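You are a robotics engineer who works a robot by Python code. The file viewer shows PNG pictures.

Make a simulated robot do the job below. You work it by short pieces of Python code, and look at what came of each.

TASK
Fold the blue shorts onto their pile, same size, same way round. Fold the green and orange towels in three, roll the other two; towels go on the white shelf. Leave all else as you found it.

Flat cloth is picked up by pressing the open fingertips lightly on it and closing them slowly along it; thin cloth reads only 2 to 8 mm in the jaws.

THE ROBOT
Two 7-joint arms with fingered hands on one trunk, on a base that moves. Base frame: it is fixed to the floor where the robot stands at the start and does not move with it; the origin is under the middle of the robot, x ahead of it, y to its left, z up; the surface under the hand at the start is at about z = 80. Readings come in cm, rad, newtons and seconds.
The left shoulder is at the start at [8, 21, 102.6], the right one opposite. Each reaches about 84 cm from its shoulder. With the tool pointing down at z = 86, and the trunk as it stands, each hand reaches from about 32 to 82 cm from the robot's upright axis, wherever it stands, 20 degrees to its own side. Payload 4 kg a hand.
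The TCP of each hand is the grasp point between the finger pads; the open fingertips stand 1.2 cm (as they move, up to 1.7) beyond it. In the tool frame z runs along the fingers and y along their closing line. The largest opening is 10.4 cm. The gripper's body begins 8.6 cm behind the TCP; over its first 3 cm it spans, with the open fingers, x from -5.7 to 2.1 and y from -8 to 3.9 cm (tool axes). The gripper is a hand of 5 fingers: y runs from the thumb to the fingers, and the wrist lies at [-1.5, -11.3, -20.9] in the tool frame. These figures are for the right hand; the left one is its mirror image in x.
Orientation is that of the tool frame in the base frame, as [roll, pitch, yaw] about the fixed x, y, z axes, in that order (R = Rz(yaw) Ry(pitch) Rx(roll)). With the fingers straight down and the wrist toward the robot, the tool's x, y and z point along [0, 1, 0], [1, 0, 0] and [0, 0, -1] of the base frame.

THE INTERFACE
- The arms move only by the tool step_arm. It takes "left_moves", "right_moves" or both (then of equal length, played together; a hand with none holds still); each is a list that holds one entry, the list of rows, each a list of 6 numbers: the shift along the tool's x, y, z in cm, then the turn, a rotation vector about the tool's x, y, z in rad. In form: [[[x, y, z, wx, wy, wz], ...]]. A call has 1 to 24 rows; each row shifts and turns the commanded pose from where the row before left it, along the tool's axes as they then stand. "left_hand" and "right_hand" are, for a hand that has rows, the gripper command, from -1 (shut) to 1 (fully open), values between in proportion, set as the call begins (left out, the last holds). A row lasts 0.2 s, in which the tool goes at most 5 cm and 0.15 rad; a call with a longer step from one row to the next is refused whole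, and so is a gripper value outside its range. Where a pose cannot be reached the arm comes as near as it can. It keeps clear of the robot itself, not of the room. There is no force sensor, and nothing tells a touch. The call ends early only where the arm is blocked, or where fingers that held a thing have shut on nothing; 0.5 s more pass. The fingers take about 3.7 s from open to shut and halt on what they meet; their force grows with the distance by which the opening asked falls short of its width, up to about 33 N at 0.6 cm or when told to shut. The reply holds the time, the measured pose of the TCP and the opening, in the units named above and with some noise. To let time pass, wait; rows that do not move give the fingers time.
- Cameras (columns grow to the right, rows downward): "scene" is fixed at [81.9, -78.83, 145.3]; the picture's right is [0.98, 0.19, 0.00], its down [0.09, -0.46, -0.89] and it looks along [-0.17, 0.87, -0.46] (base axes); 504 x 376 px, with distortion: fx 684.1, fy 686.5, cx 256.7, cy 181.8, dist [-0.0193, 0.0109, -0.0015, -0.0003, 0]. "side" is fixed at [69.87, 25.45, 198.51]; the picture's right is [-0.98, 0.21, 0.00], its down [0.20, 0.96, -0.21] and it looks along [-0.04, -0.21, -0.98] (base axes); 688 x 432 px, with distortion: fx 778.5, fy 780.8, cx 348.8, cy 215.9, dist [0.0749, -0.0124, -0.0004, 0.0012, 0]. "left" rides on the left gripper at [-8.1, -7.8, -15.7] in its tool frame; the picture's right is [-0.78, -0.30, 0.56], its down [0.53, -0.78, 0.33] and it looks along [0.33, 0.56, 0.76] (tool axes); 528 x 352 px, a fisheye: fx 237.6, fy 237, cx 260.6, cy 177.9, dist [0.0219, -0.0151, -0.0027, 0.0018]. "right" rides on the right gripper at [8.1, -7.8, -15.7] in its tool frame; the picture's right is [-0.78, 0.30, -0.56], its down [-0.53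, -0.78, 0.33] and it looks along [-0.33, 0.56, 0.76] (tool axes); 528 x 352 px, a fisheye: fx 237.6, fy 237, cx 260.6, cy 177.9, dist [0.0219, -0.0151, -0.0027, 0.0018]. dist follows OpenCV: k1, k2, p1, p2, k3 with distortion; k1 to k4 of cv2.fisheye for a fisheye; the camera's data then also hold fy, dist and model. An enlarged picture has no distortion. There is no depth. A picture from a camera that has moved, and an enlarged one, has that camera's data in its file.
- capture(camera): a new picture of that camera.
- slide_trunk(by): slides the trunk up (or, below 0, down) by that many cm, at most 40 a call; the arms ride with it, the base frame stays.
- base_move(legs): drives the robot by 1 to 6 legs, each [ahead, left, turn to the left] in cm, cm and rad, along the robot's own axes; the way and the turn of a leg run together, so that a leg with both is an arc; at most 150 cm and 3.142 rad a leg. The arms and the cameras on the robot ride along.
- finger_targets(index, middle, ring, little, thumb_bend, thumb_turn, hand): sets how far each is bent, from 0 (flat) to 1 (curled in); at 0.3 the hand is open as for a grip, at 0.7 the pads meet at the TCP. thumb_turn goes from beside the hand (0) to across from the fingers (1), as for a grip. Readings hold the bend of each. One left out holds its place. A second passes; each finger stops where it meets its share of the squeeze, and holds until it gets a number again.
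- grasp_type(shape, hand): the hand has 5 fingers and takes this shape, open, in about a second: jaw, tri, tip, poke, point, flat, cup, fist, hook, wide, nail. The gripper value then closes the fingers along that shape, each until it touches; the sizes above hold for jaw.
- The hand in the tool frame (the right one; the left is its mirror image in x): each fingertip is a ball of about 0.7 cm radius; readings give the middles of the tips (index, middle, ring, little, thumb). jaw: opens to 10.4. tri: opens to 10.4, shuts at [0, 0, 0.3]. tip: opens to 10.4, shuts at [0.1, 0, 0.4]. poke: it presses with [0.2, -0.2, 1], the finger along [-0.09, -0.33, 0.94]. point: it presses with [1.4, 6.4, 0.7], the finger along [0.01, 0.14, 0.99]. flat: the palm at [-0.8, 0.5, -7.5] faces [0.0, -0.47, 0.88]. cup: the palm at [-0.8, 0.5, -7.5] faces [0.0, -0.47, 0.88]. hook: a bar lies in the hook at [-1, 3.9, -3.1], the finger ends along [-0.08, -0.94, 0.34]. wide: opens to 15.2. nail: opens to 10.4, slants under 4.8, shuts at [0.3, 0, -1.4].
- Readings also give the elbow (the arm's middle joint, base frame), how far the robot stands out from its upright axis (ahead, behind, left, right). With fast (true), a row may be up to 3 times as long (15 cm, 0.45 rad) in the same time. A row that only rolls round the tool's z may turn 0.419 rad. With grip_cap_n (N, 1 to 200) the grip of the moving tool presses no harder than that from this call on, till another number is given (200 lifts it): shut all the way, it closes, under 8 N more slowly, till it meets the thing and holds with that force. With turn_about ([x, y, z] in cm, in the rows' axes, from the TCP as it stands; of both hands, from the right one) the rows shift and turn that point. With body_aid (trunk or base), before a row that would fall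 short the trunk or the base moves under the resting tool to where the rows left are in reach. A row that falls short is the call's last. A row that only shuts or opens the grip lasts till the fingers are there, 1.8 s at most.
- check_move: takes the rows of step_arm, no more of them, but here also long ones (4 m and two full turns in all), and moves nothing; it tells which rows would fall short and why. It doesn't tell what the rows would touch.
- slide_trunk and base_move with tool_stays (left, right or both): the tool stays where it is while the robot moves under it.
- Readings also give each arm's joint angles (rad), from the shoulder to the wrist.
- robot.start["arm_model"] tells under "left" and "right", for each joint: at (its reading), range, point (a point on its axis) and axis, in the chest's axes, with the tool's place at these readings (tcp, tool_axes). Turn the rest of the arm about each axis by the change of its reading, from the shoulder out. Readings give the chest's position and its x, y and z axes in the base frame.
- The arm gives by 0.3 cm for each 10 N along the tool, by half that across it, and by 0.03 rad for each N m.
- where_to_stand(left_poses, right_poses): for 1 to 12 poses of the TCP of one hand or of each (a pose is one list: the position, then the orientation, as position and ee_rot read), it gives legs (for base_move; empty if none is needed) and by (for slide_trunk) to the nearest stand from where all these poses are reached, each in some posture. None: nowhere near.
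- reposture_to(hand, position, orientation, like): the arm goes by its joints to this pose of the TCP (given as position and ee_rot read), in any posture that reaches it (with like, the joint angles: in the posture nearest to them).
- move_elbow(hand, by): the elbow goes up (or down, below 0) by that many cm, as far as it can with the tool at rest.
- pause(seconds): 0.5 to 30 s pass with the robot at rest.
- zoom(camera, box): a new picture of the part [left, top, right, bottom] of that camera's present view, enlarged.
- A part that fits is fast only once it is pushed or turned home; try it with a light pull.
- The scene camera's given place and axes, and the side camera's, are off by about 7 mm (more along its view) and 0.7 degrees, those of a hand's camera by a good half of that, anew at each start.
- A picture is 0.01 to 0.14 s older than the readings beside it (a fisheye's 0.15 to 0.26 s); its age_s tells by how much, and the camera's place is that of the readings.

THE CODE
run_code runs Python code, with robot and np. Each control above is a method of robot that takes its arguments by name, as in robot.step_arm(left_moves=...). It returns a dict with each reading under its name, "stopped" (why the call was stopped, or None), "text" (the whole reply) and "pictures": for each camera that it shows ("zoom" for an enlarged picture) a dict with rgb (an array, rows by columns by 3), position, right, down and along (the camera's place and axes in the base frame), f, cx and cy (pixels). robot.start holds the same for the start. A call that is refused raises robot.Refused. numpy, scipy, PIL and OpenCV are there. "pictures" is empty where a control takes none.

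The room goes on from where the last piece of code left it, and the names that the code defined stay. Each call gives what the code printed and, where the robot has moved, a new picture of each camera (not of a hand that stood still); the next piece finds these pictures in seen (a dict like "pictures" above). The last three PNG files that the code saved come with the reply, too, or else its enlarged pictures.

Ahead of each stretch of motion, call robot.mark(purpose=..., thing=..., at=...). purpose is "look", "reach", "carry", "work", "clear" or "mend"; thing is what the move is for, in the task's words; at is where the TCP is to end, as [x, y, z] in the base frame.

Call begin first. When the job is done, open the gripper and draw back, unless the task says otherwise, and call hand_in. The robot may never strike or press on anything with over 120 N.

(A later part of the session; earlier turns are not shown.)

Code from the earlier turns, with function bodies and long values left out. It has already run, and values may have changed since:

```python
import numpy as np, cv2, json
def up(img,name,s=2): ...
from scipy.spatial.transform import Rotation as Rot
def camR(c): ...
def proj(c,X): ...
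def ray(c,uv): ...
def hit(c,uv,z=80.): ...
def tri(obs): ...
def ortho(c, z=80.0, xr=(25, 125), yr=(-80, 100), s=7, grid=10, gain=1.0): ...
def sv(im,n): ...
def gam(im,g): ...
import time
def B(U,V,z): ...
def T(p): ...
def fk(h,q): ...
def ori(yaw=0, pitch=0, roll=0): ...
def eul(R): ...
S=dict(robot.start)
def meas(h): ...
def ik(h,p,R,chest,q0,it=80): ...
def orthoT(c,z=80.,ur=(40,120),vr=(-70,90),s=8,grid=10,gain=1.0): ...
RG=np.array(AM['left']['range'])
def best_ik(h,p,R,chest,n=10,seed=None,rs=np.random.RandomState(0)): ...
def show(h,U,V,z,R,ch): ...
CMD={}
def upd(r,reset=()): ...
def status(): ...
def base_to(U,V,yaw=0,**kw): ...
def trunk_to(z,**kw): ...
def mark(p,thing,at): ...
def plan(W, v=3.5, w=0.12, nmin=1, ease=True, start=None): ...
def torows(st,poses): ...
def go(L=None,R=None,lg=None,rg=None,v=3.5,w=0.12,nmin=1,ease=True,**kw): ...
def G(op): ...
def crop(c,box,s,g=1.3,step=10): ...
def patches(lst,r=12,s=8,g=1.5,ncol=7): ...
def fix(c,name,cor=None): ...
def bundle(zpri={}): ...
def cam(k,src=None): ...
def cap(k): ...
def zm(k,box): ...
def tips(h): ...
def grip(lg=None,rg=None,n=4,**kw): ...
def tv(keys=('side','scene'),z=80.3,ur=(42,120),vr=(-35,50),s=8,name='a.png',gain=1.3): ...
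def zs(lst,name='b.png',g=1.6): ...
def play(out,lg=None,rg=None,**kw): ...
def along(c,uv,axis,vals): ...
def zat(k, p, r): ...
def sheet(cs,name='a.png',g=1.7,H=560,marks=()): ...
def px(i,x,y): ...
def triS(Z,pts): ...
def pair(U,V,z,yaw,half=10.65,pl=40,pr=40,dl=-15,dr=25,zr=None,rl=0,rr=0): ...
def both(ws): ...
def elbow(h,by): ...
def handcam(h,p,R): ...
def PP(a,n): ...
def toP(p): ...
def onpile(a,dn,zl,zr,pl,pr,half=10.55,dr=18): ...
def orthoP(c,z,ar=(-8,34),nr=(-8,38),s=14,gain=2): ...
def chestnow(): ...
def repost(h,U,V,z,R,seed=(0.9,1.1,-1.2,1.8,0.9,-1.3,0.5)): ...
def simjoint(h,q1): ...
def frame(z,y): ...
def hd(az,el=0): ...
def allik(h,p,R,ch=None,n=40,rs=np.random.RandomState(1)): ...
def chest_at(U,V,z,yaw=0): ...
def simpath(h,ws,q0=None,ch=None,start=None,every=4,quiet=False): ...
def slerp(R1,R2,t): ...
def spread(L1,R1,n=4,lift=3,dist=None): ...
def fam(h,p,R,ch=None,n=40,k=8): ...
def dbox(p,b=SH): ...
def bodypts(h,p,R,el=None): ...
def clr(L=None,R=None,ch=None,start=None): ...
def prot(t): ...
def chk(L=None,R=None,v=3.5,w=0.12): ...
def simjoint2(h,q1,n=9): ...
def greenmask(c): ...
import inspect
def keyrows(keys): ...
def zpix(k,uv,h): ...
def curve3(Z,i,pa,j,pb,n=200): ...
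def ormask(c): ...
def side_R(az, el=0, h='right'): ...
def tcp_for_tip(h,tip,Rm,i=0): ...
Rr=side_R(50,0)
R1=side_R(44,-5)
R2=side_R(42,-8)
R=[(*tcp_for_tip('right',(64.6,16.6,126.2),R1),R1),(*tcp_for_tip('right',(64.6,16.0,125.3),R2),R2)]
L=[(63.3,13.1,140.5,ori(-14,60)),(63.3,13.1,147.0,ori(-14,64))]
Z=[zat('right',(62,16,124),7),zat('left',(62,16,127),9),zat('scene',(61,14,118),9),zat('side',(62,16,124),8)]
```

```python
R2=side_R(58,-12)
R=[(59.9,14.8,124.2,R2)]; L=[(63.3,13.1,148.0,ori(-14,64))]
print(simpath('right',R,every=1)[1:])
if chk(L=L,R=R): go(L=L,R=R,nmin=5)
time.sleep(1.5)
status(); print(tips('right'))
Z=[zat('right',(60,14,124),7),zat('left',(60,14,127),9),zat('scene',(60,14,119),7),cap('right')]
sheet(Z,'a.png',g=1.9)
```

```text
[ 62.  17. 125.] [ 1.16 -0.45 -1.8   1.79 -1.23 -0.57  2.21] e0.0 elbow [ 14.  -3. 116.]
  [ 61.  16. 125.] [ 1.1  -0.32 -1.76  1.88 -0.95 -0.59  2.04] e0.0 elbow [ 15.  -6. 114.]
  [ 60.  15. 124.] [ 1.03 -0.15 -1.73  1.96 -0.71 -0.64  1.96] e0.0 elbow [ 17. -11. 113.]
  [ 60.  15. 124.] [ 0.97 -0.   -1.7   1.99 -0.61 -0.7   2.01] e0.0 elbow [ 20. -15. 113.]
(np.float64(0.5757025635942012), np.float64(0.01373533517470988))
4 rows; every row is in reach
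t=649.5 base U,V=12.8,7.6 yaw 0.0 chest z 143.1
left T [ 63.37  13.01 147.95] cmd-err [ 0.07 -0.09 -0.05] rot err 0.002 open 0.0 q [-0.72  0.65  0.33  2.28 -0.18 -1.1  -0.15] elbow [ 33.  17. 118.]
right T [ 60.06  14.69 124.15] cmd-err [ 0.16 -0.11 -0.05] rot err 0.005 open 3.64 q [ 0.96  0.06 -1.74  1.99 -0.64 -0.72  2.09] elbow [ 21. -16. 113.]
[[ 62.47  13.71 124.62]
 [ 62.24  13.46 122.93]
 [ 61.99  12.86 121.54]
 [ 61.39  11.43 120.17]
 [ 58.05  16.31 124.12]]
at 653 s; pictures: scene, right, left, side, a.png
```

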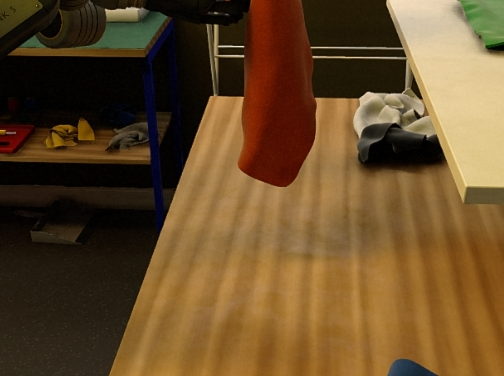

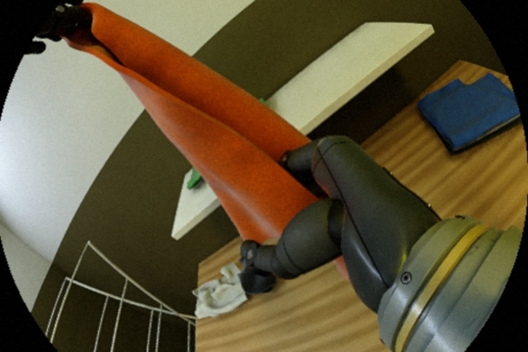

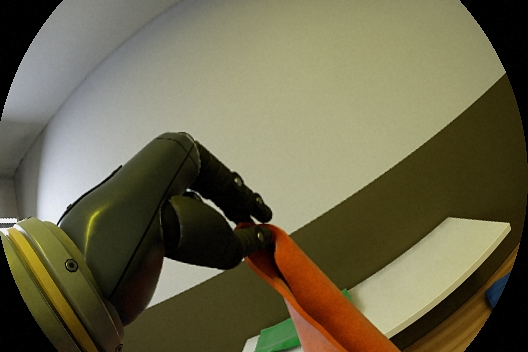

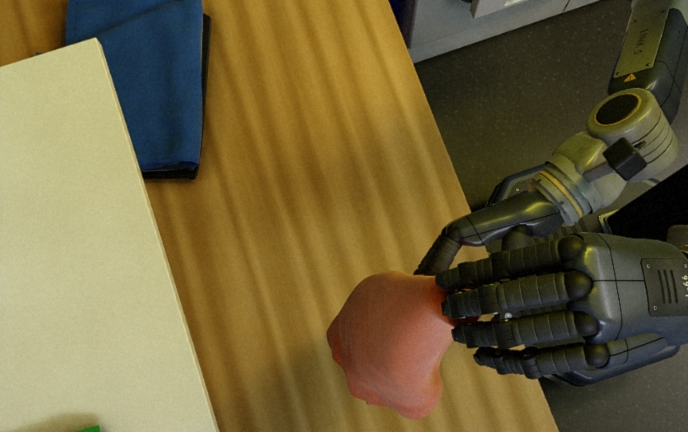

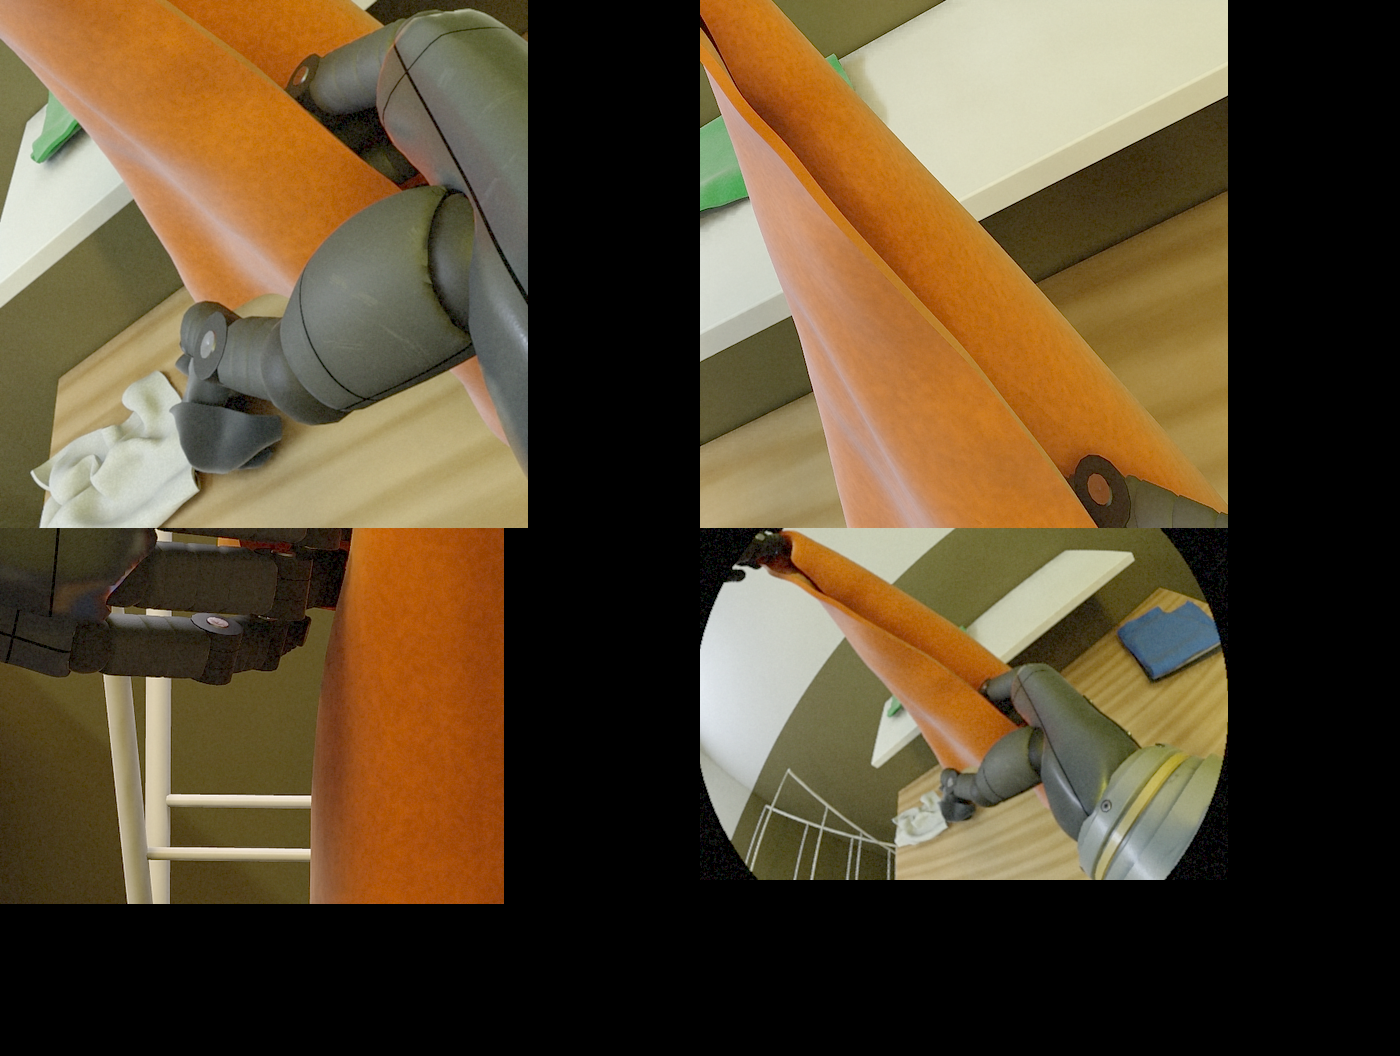

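```python
go(R=[(59.6,13.8,124.3,side_R(60,-12))],rg=-1,nmin=8,grip_cap_n=20)
status(); print(tips('right'),S['right_bend'])
Z=[zat('right',(60,14,124),7),zat('left',(60,14,127),9),zat('scene',(60,14,119),7),cap('right')]
sheet(Z,'a.png',g=1.9)
L1=(66,20.5,131,ori(-14,45)); R1=(66,-3.5,131,ori(14,45))
print(np.linalg.norm(CMD['left'][0]-CMD['right'][0]))
Ls,Rs=spread(L1,R1)
print(np.round([l[:3] for l in Ls],1),np.round([l[:3] for l in Rs],1))
print(simpath('right',Rs,every=2)[1:]); print(simpath('left',Ls,every=3)[1:])
```

```text
t=655.8 base U,V=12.8,7.6 yaw 0.0 chest z 143.1
left T [ 63.37  12.94 147.96] cmd-err [ 0.07 -0.16 -0.04] rot err 0.002 open 0.0 q [-0.72  0.65  0.33  2.28 -0.18 -1.1  -0.15] elbow [ 33.  17. 118.]
right T [ 59.75  13.63 124.29] cmd-err [ 0.15 -0.17 -0.01] rot err 0.007 open 0.0 q [ 1.03  0.2  -1.84  2.03 -0.57 -0.75  2.17] elbow [ 23. -20. 114.]
[[ 60.36  13.91 124.85]
 [ 60.08  13.72 122.97]
 [ 59.43  13.14 121.68]
 [ 58.78  11.69 120.28]
 [ 59.11  14.55 124.17]] [0.68, 0.71, 0.72, 0.72, 0.7, 1.0]
23.997291513835474
[[ 64.2  16.4 147.6]
 [ 65.   18.8 144.6]
 [ 65.6  20.3 138.8]
 [ 66.   20.5 131. ]] [[ 60.9   8.  126.4]
 [ 62.5   3.1 128.6]
 [ 64.2  -0.8 130. ]
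 [ 66.   -3.5 131. ]]
  [ 60.  13. 125.] [ 1.01  0.23 -1.81  2.05 -0.53 -0.77  2.1 ] e0.0 elbow [ 23. -21. 114.]
  [ 61.  10. 126.] [ 0.99  0.41 -1.75  2.12 -0.41 -0.86  1.94] e0.0 elbow [ 26. -25. 116.]
  [ 61.   6. 127.] [ 0.98  0.6  -1.7   2.18 -0.28 -0.93  1.79] e0.0 elbow [ 29. -29. 118.]
  [ 62.   3. 129.] [ 0.99  0.79 -1.66  2.21 -0.17 -0.97  1.66] e0.0 elbow [ 31. -32. 122.]
  [ 64.   0. 130.] [ 1.01  0.95 -1.64  2.22 -0.1  -0.98  1.54] e0.0 elbow [ 32. -35. 126.]
  [ 65.  -2. 130.] [ 1.02  1.09 -1.64  2.21 -0.06 -0.97  1.43] e0.0 elbow [ 33. -37. 129.]
  [ 66.  -3. 131.] [ 1.02  1.21 -1.65  2.2  -0.06 -0.96  1.33] e0.0 elbow [ 34. -38. 133.]
  [ 66.  -4. 131.] [ 1.01  1.23 -1.65  2.19 -0.06 -0.96  1.31] e0.0 elbow [ 34. -39. 133.]
(np.float64(0.3434148372513457), np.float64(0.01792507552403484))
  [ 64.  15. 148.] [-0.65  0.68  0.35  2.28 -0.1  -1.18 -0.2 ] e0.0 elbow [ 35.  17. 119.]
  [ 65.  20. 142.] [-0.5   0.61  0.48  2.26  0.14 -1.3  -0.31] e0.0 elbow [ 34.  20. 118.]
  [ 66.  20. 132.] [-0.53  0.32  0.54  2.21  0.23 -1.09 -0.3 ] e0.0 elbow [ 27.  24. 114.]
  [ 66.  20. 131.] [-0.54  0.28  0.55  2.19  0.24 -1.06 -0.3 ] e0.0 elbow [ 26.  24. 114.]
(np.float64(0.28906910046233225), np.float64(0.005318533257005766))
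at 658 s; pictures: scene, right, side, a.png
```

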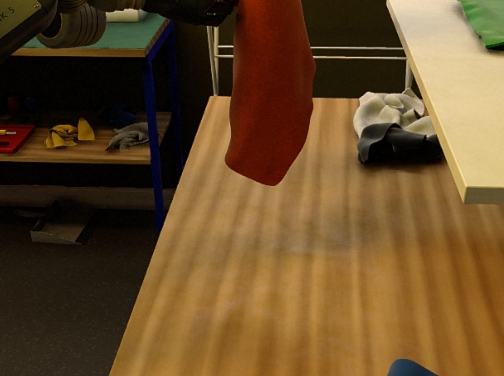

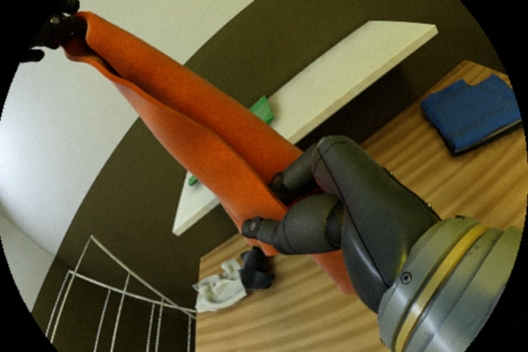

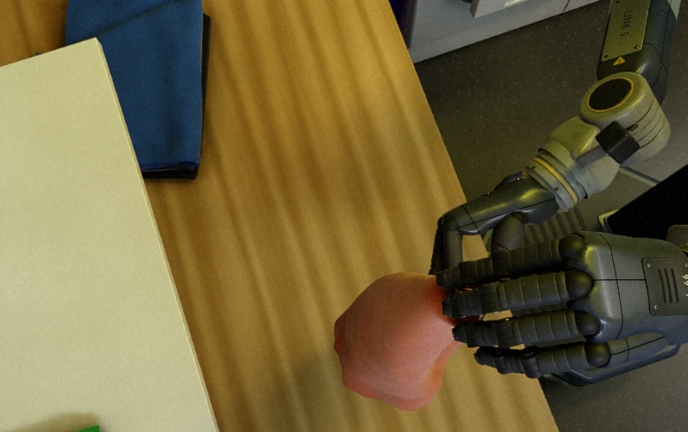

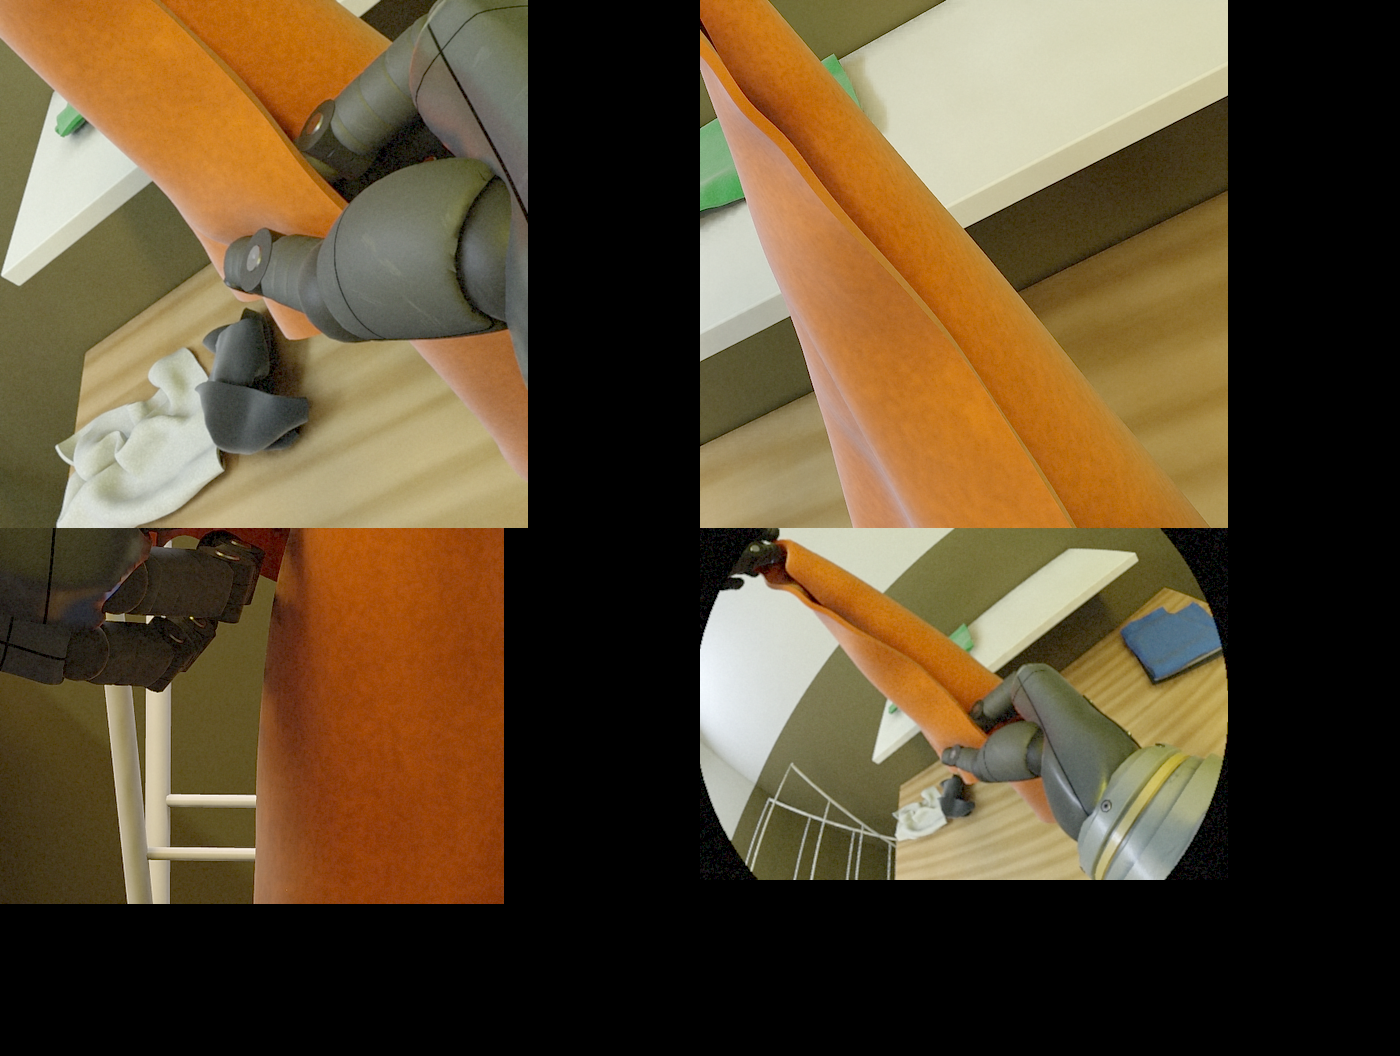

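```python
mark('work','orange towel',(66,-3.4,131))
L1=(66,20.4,131,ori(-14,45)); R1=(66,-3.4,131,ori(14,45))
Ls,Rs=spread(L1,R1)
if clr(Ls,Rs)>2 and chk(L=Ls,R=Rs): go(L=Ls,R=Rs,v=2.5)
time.sleep(2)
status()
Z=[cap('scene'),cap('side'),cap('left'),cap('right')]
sheet(Z,'a.png',g=1.6)
```

```text
left shelf clr [42.2 42.1 41.9 41.7 41.2 40.4 39.5 38.4 37.  35.1 33.2 31.2 29.3 28.3] min 28.3 | table clr min 50.2
right shelf clr [26.2 26.1 26.  26.  26.1 26.4 26.6 26.9 27.2 27.5 27.7 28.  28.2 28.3] min 26.0 | table clr min 40.3
14 rows; every row is in reach
t=661.6 base U,V=12.8,7.6 yaw 0.0 chest z 143.0
left T [ 65.99  20.14 130.93] cmd-err [-0.01 -0.26 -0.07] rot err 0.001 open 0.0 q [-0.55  0.28  0.53  2.21  0.22 -1.05 -0.28] elbow [ 26.  24. 114.]
right T [ 66.09  -3.54 130.92] cmd-err [ 0.09 -0.14 -0.08] rot err 0.005 open 0.0 q [ 1.02  1.25 -1.66  2.2  -0.07 -0.96  1.33] elbow [ 34. -39. 134.]
at 665 s; pictures: scene, right, left, side, a.png
```

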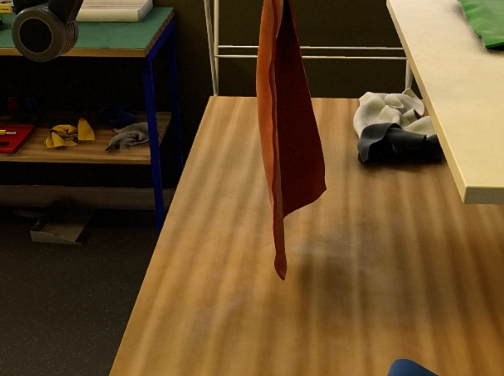

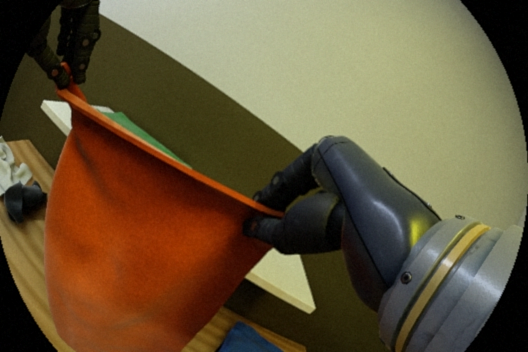

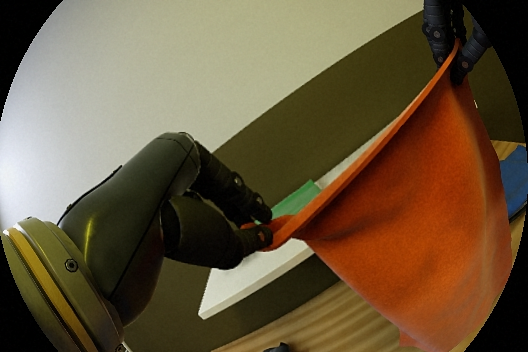

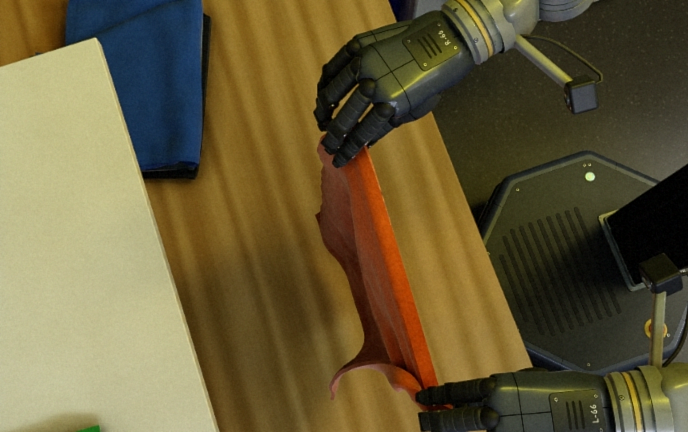

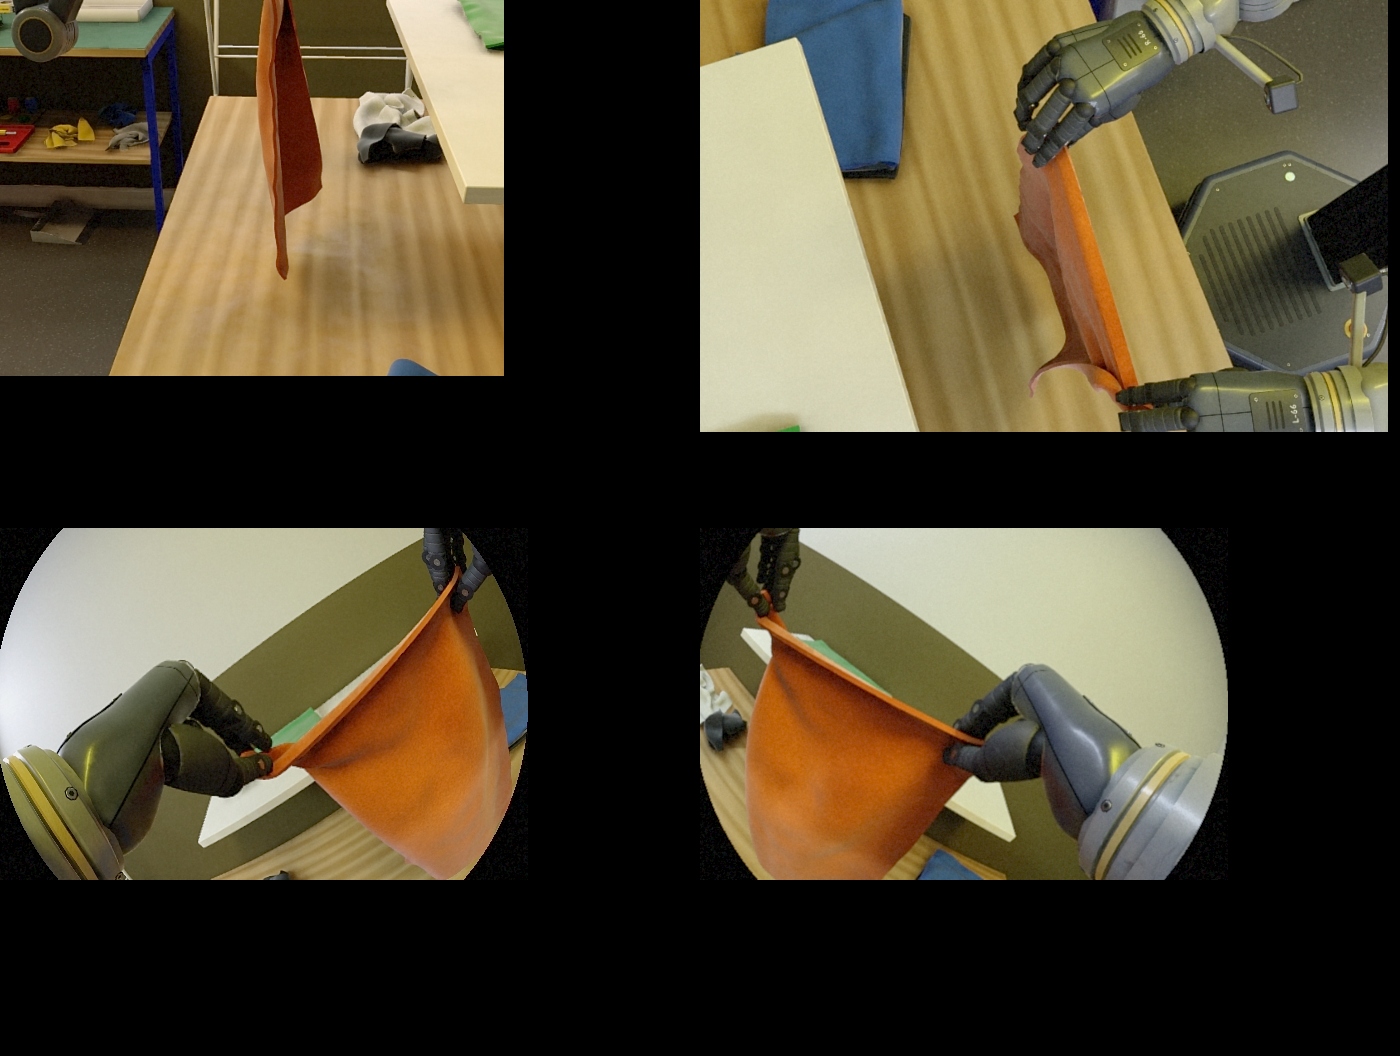

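```python
Z=[zat('scene',(68,8,92),16),zat('side',(68,10,92),18),zat('left',(66,19,130),6),zat('right',(66,19,130),6)]
sheet(Z,'a.png',g=1.8)
```

```text
at 665 s; pictures: a.png
```

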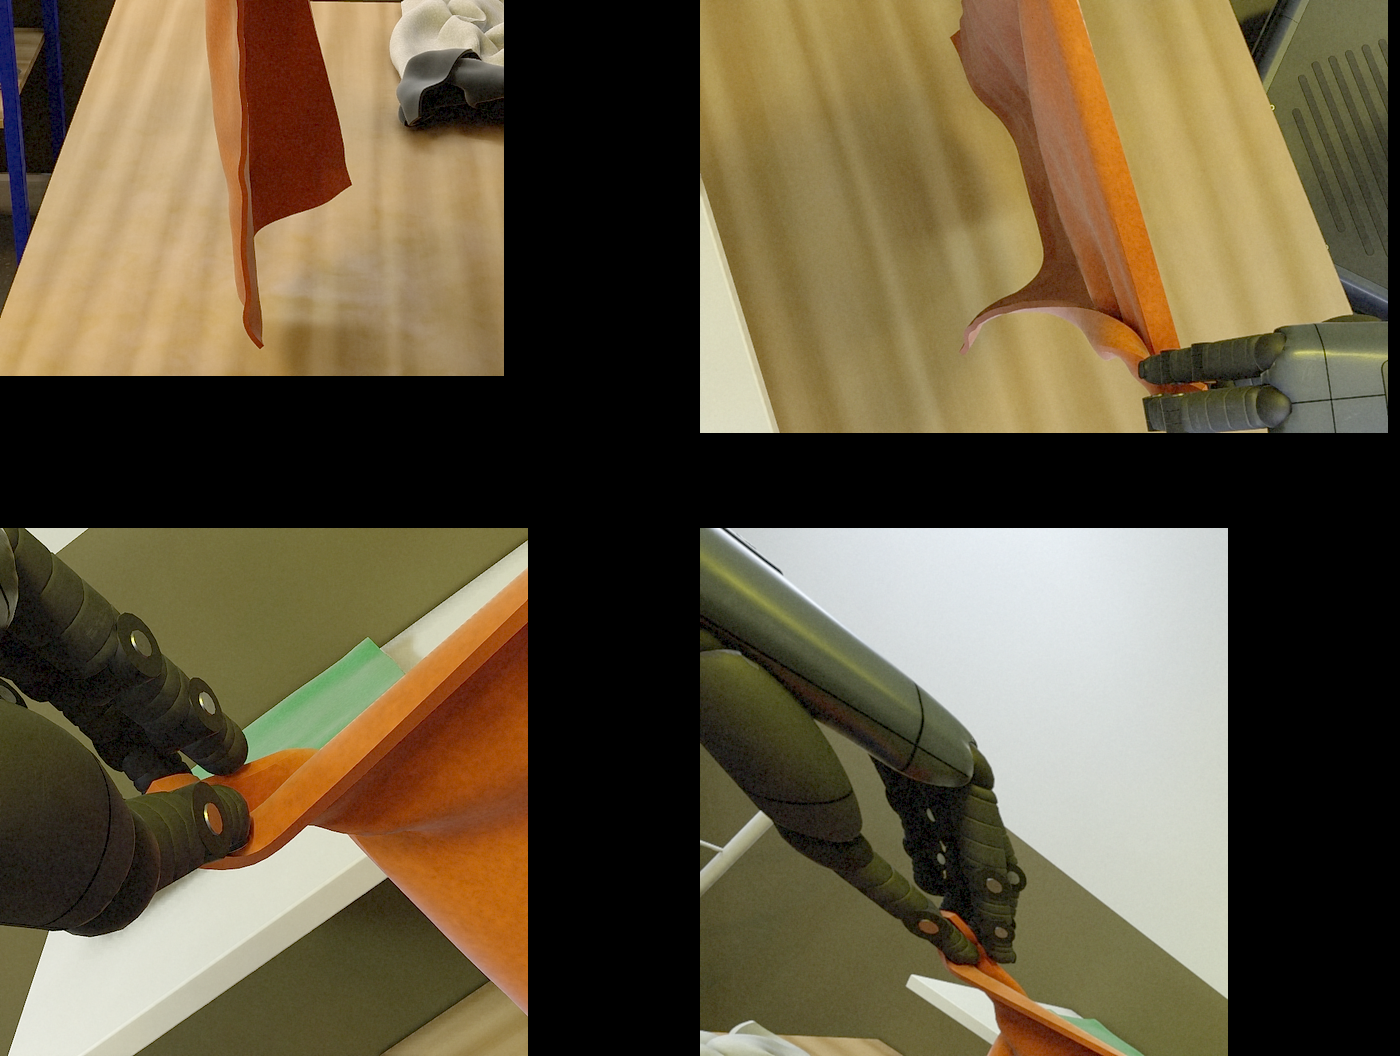

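```python
print('BL',triS(Z,{0:(351,184),1:(962,354)}),'BR',triS(Z,{0:(262,348),1:(952,37)}))
print('BR alt',along(Z[0],(262,348),1,[-6,-4,-2]))
def swivel(h,q,ch=None,n=40,step=0.08,sg=1):
    ch=ch or chestnow(); p,Rm=CMD[h]; q=np.array(q,float); prev=None
    for i in range(n):
        J=[]
        for j in range(7):
            d=np.zeros(7); d[j]=1e-4; a=fk(h,q+d,ch); b=fk(h,q,ch)
            J.append(np.r_[(a[0]-b[0])/1e-4/50,Rot.from_matrix(a[1]@b[1].T).as_rotvec()/1e-4])
        nv=np.linalg.svd(np.array(J).T)[2][-1]
        if prev is None: nv*=np.sign(nv[1])*sg
        else: nv*=np.sign(nv@prev)
        prev=nv; q,e,pts=ik(h,p,Rm,ch,q+step*nv,30)
        if i%4==0: print(q.round(2),round(e,2),T(pts[3]).round(0))
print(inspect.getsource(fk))
swivel('right',S['right_joint angles'],sg=-1)
```

```text
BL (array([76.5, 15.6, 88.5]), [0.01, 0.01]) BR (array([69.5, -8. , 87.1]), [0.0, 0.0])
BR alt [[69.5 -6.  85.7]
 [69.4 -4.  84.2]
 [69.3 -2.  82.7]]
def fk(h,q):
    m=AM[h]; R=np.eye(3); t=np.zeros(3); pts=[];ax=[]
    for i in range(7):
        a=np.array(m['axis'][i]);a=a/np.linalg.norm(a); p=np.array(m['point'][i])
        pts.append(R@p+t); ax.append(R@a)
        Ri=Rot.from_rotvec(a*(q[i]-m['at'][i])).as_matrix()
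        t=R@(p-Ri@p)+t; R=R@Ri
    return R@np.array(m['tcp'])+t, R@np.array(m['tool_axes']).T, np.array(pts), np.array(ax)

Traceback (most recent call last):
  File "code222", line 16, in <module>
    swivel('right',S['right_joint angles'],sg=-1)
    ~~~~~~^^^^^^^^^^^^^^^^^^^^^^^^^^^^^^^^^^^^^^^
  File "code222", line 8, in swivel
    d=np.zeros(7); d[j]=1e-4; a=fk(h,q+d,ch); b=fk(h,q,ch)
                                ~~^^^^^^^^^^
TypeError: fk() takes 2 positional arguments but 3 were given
at 665 s; pictures: none, as the robot has not moved
```

```python
def swivel(h,q,ch=None,n=40,step=0.08,sg=1):
    ch=ch or chestnow(); p,Rm=CMD[h]; q=np.array(q,float); prev=None
    for i in range(n):
        J=[]
        for j in range(7):
            d=np.zeros(7); d[j]=1e-4; a=fk(h,q+d); b=fk(h,q)
            J.append(np.r_[(a[0]-b[0])/1e-4/50,Rot.from_matrix(a[1]@b[1].T).as_rotvec()/1e-4])
        nv=np.linalg.svd(np.array(J).T)[2][-1]
        if prev is None: nv*=np.sign(nv[1])*sg
        else: nv*=np.sign(nv@prev)
        prev=nv; q,e,pts=ik(h,p,Rm,ch,q+step*nv,30)
        if i%4==0: print(q.round(2),round(e,2),T(pts[3]).round(0))
swivel('right',S['right_joint angles'],sg=-1,n=48)
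import glob
fs=sorted(glob.glob('code*'))
import linecache
src={k:''.join(v[2]) for k,v in linecache.cache.items() if k.startswith('code') and len(v)>2}
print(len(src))
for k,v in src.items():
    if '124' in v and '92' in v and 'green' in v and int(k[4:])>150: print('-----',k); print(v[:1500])
```

```text
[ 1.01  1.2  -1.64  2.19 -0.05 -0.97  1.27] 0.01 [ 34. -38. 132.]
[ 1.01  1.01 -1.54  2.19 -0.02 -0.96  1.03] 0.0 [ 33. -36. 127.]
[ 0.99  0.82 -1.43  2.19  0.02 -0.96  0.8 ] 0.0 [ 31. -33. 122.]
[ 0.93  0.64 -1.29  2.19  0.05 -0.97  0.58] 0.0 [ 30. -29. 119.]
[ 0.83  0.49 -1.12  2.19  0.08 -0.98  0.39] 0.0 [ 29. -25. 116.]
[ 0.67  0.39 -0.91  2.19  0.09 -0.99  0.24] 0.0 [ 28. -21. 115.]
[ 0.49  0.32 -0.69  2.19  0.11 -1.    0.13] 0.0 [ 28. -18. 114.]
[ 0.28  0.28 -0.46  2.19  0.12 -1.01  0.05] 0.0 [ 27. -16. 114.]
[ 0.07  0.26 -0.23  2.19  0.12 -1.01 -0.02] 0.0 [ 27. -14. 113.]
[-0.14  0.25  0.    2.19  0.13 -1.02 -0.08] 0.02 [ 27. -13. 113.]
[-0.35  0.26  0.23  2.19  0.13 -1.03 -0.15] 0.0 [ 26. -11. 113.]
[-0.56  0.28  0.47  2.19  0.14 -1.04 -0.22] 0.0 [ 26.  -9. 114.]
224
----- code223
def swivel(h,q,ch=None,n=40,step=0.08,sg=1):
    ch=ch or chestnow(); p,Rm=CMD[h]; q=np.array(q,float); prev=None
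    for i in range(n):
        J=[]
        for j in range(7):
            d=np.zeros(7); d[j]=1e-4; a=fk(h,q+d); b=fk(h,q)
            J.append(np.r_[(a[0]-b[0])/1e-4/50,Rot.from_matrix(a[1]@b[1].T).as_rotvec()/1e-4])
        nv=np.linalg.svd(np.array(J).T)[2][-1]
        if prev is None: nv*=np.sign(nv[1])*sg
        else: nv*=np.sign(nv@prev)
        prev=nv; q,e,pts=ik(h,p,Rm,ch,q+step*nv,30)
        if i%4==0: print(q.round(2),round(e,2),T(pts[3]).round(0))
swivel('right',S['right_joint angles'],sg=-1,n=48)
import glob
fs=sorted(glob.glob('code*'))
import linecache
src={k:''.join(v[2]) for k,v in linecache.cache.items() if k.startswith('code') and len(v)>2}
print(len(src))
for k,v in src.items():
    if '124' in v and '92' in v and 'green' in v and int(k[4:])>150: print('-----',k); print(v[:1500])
at 665 s; pictures: none, as the robot has not moved
```

```python
ks=sorted(src,key=lambda k:int(k[4:]))
for k in ks:
    v=src[k]
    if 150<=int(k[4:])<162 and ('go(' in v or 'play(' in v): print('-----',k); print('\n'.join(l for l in v.split('\n') if not l.strip().startswith(('Z=','sheet','status','cs=','tv(')))[:1100])
```

```text
----- code151
if clr(L,R)>2 and chk(L=L,R=R):
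    go(L=L,R=R,lg=G(3.1),rg=G(3.1),v=3.2); status(); print(tips('left'),tips('right'))

----- code152
go(L=[(67.1,23.3,81.5,ori(-10,-2.6))],R=[(65.5,1.8,81.45,ori(8,-2.6))],lg=G(6.8),rg=G(6.8),nmin=7,ease=False); status(); print(tips('left'),tips('right'))

----- code155
go(L=[(67.6,23.3,84,ori(-10,-2)),(69,23,88,ori(-18,5))],R=[(66,1.8,84,ori(8,-2)),(65,1.5,88,ori(20,2))],v=2.5); status()

----- code156
L=[(75.5,23.2,85,ori(-12,0)),(76.8,23.2,82.5,ori(-10,-2.5)),(76.8,23.2,81.05,ori(-10,-2.5))]
R=[(73,-0.4,85,ori(8,0)),(74.4,-0.6,82.5,ori(2,-2.5)),(74.4,-0.6,81.05,ori(2,-2.5))]
mark('mend','green towel',(75.6,11.3,81.1))
if chk(L=L,R=R):
    go(L=L,R=R,lg=G(4.2),rg=G(4.2),v=2.5); status(); print(tips('left'),tips('right'))

----- code157
grip(lg=-1,rg=-1,n=3,grip_cap_n=20); status()
L=[(76.8,23.3,86,ori(-10,2)),(77,23.4,100,ori(-13,16)),(77.5,23.5,115,ori(-15,32)),(78,23.5,127.5,ori(-15,45))]
R=[(74.8,-0.5,86,ori(4,2)),(76,-0.5,100,ori(11,16)),(77.3,-0.4,115,ori(15,32)),(78,-0.4,127.5,ori(15,45))]
if clr(L,R)>2 and chk(L=L,R=R):
    go(L=L,R=R,v=3.2); status()

----- code158
print(along(Z[0],px(0,357,281),1,[-3.5,-2.5]))
base_to(14.5,11.6,0); status()
vL,vR=23.6,-0.6
path=[(81.6,124.3,43),(78,121.3,41),(67.5,111,33),(57,100.5,22),(51.5,93.8,14),(51,91.5,10)]
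L=[(u,vL,z,ori(-13,p)) for u,z,p in path]; R=[(u,vR,z,ori(13,p)) for u,z,p in path]
if clr(L,R)>2 and chk(L=L,R=R):
    mark('work','green towel',(58.5,11.5,84.5))
    go(L=L,R=R,v=3.0); status()

----- code160
L=[(52.6,23.7,90.6,ori(-10,5)),(55.8,23.8,88,ori(-7,-3)),(58.8,23.9,84.6,ori(-5,-10))]
R=[(54.8,-0.4,90.8,ori(13,5)),(60,-0.1,88,ori(14,-3)),(64.3,0.2,84.2,ori(15,-10))]
if chk(L=L,R=R):
    go(L=L,R=R,v=2.2); status()

----- code161
go(L=[(58.4,23.9,84.2,ori(-5,-10))],R=[(64.4,0.2,83.8,ori(15,-10))],v=1.5)
mark('clear','green towel',(68,12,86))
grip(lg=G(4.2),rg=G(4.2),n=4)
L=[(62,24.2,84.2,ori(-5,-6)),(68,24.8,85.5,ori(-5,-3)),(75,25.3,88,ori(-5,0))]
R=[(67.5,0.5,83.9,ori(15,-6)),(72,1,85.5,ori(15,-3)),(78,1.4,88,ori(15,0))]
if chk(L=L,R=R): go(L=L,R=R,v=2.8)
at 665 s; pictures: none, as the robot has not moved
```

```python
mark('work','orange towel',(51,-3.4,91.5))
r=elbow('right',-20); print(r['stopped']); status()
vL,vR=20.3,-3.4
path0=[(74,129.5,45),(81.5,127,45)]
path=[(81.6,124.3,43),(78,121.3,41),(67,111,33),(56.5,101,22),(51.3,94,14),(50.7,91.5,10)]
L=[(u,vL,z,ori(-13,p)) for u,z,p in path0+path]; R=[(u,vR,z,ori(13,p)) for u,z,p in path0+path]
print(simpath('right',R,every=5)[1:]); print(simpath('left',L,every=5)[1:])
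print(clr(L,R), chk(L=L,R=R))
```

```text
None
t=667.4 base U,V=12.8,7.6 yaw 0.0 chest z 143.0
left T [ 66.    20.17 130.92] cmd-err [ 0.   -0.23 -0.08] rot err 0.002 open 0.0 q [-0.55  0.28  0.53  2.2   0.21 -1.05 -0.27] elbow [ 26.  24. 114.]
right T [ 66.09  -3.4  130.92] cmd-err [ 0.09  0.   -0.08] rot err 0.005 open 0.0 q [ 0.55  0.32 -0.75  2.2   0.12 -0.99  0.14] elbow [ 27. -19. 114.]
  [ 68.  -3. 131.] [ 0.53  0.37 -0.74  2.14  0.11 -0.97  0.17] e0.0 elbow [ 29. -19. 114.]
  [ 82.  -3. 125.] [ 0.39  0.63 -0.7   1.53  0.15 -0.63  0.26] e0.0 elbow [ 36. -21. 118.]
  [ 69.  -3. 113.] [ 0.64  0.09 -0.82  1.81  0.11 -0.62 -0.05] e0.0 elbow [ 21. -15. 113.]
  [ 57.  -3. 101.] [ 0.6  -0.43 -0.55  1.87  0.29 -0.55 -0.6 ] e0.0 elbow [  9.  -6. 116.]
  [51. -3. 91.] [ 0.61 -0.5  -0.5   1.7   0.24 -0.51 -0.65] e0.0 elbow [  8.  -5. 117.]
(np.float64(0.4290969237821165), np.float64(0.015865641998809465))
  [ 68.  20. 131.] [-0.53  0.32  0.53  2.14  0.23 -1.04 -0.31] e0.0 elbow [ 27.  24. 114.]
  [ 82.  20. 125.] [-0.4   0.58  0.5   1.54  0.3  -0.74 -0.53] e0.0 elbow [ 34.  22. 117.]
  [ 69.  20. 113.] [-0.59  0.07  0.54  1.82  0.26 -0.65 -0.3 ] e0.0 elbow [ 21.  28. 113.]
  [ 57.  20. 101.] [-0.59 -0.37  0.3   1.87 -0.03 -0.49  0.16] e0.0 elbow [ 10.  35. 116.]
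  [51. 20. 91.] [-0.53 -0.41  0.18  1.7  -0.12 -0.49  0.25] e0.0 elbow [  9.  35. 116.]
(np.float64(0.4254495304507855), np.float64(0.016171468222548755))
left shelf clr [27.1 22.4 16.8 13.1 13.1 15.6 19.9 24.9 30.2 34.8] min 12.8 | table clr min 14.2
right shelf clr [27.1 22.4 16.8 13.1 13.1 15.6 19.9 24.9 30.2 34.8] min 12.8 | table clr min 14.2
20 rows; every row is in reach
12.844795929300783 True
at 668 s; pictures: scene, side
```

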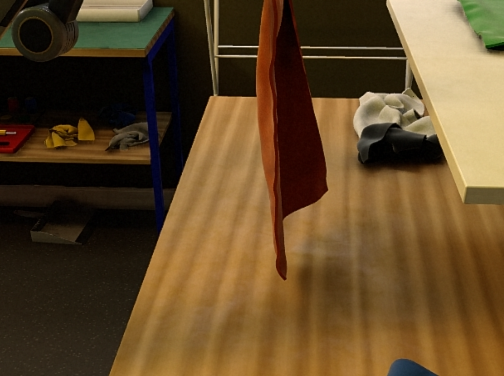

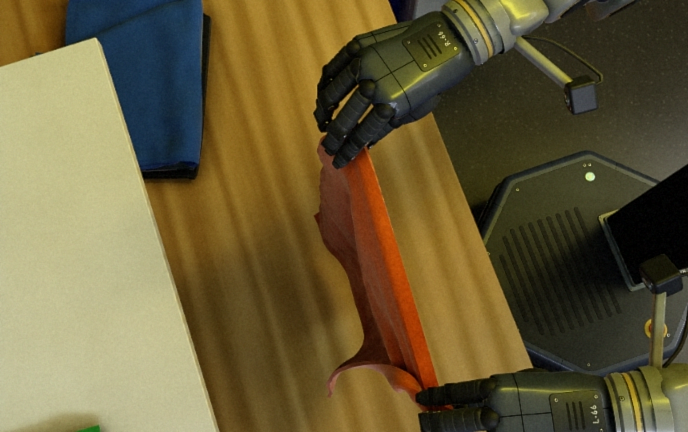

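```python
path0=[(73,129.5,45),(79,127,45)]
path=[(79.3,124.6,43),(76,121.6,41),(65.5,111.5,33),(55.5,101.5,22),(50.7,94.5,14),(50.2,92,10)]
L=[(u,vL,z,ori(-13,p)) for u,z,p in path0+path]; R=[(u,vR,z,ori(13,p)) for u,z,p in path0+path]
if clr(L,R)>2 and chk(L=L,R=R):
    go(L=L[:2],R=R[:2],v=1.8)
    go(L=L[2:],R=R[2:],v=2.6)
status()
Z=[zat('scene',(66,8,84),22),zat('side',(66,8,82),24),cap('left'),cap('right')]
sheet(Z,'a.png',g=1.7)
tv(('side','scene'),z=80.5,ur=(44,92),vr=(-14,30),s=14,name='b.png')
```

```text
left shelf clr [27.1 22.2 16.6 14.4 15.6 18.9 23.3 28.2 33.4 35.8] min 14.4 | table clr min 14.7
right shelf clr [27.1 22.2 16.6 14.4 15.6 18.9 23.3 28.2 33.4 35.8] min 14.4 | table clr min 14.7
19 rows; every row is in reach
t=675.3 base U,V=12.8,7.6 yaw 0.0 chest z 143.1
left T [50.14 20.13 92.01] cmd-err [-0.06 -0.17  0.01] rot err 0.006 open 0.0 q [-0.52 -0.43  0.15  1.73 -0.14 -0.49  0.27] elbow [  8.  36. 117.]
right T [50.35 -3.38 91.85] cmd-err [ 0.15  0.02 -0.15] rot err 0.005 open 0.0 q [ 0.56 -0.5  -0.47  1.72  0.23 -0.51 -0.62] elbow [  7.  -6. 118.]
at 676 s; pictures: scene, right, left, side, a.png, b.png
```

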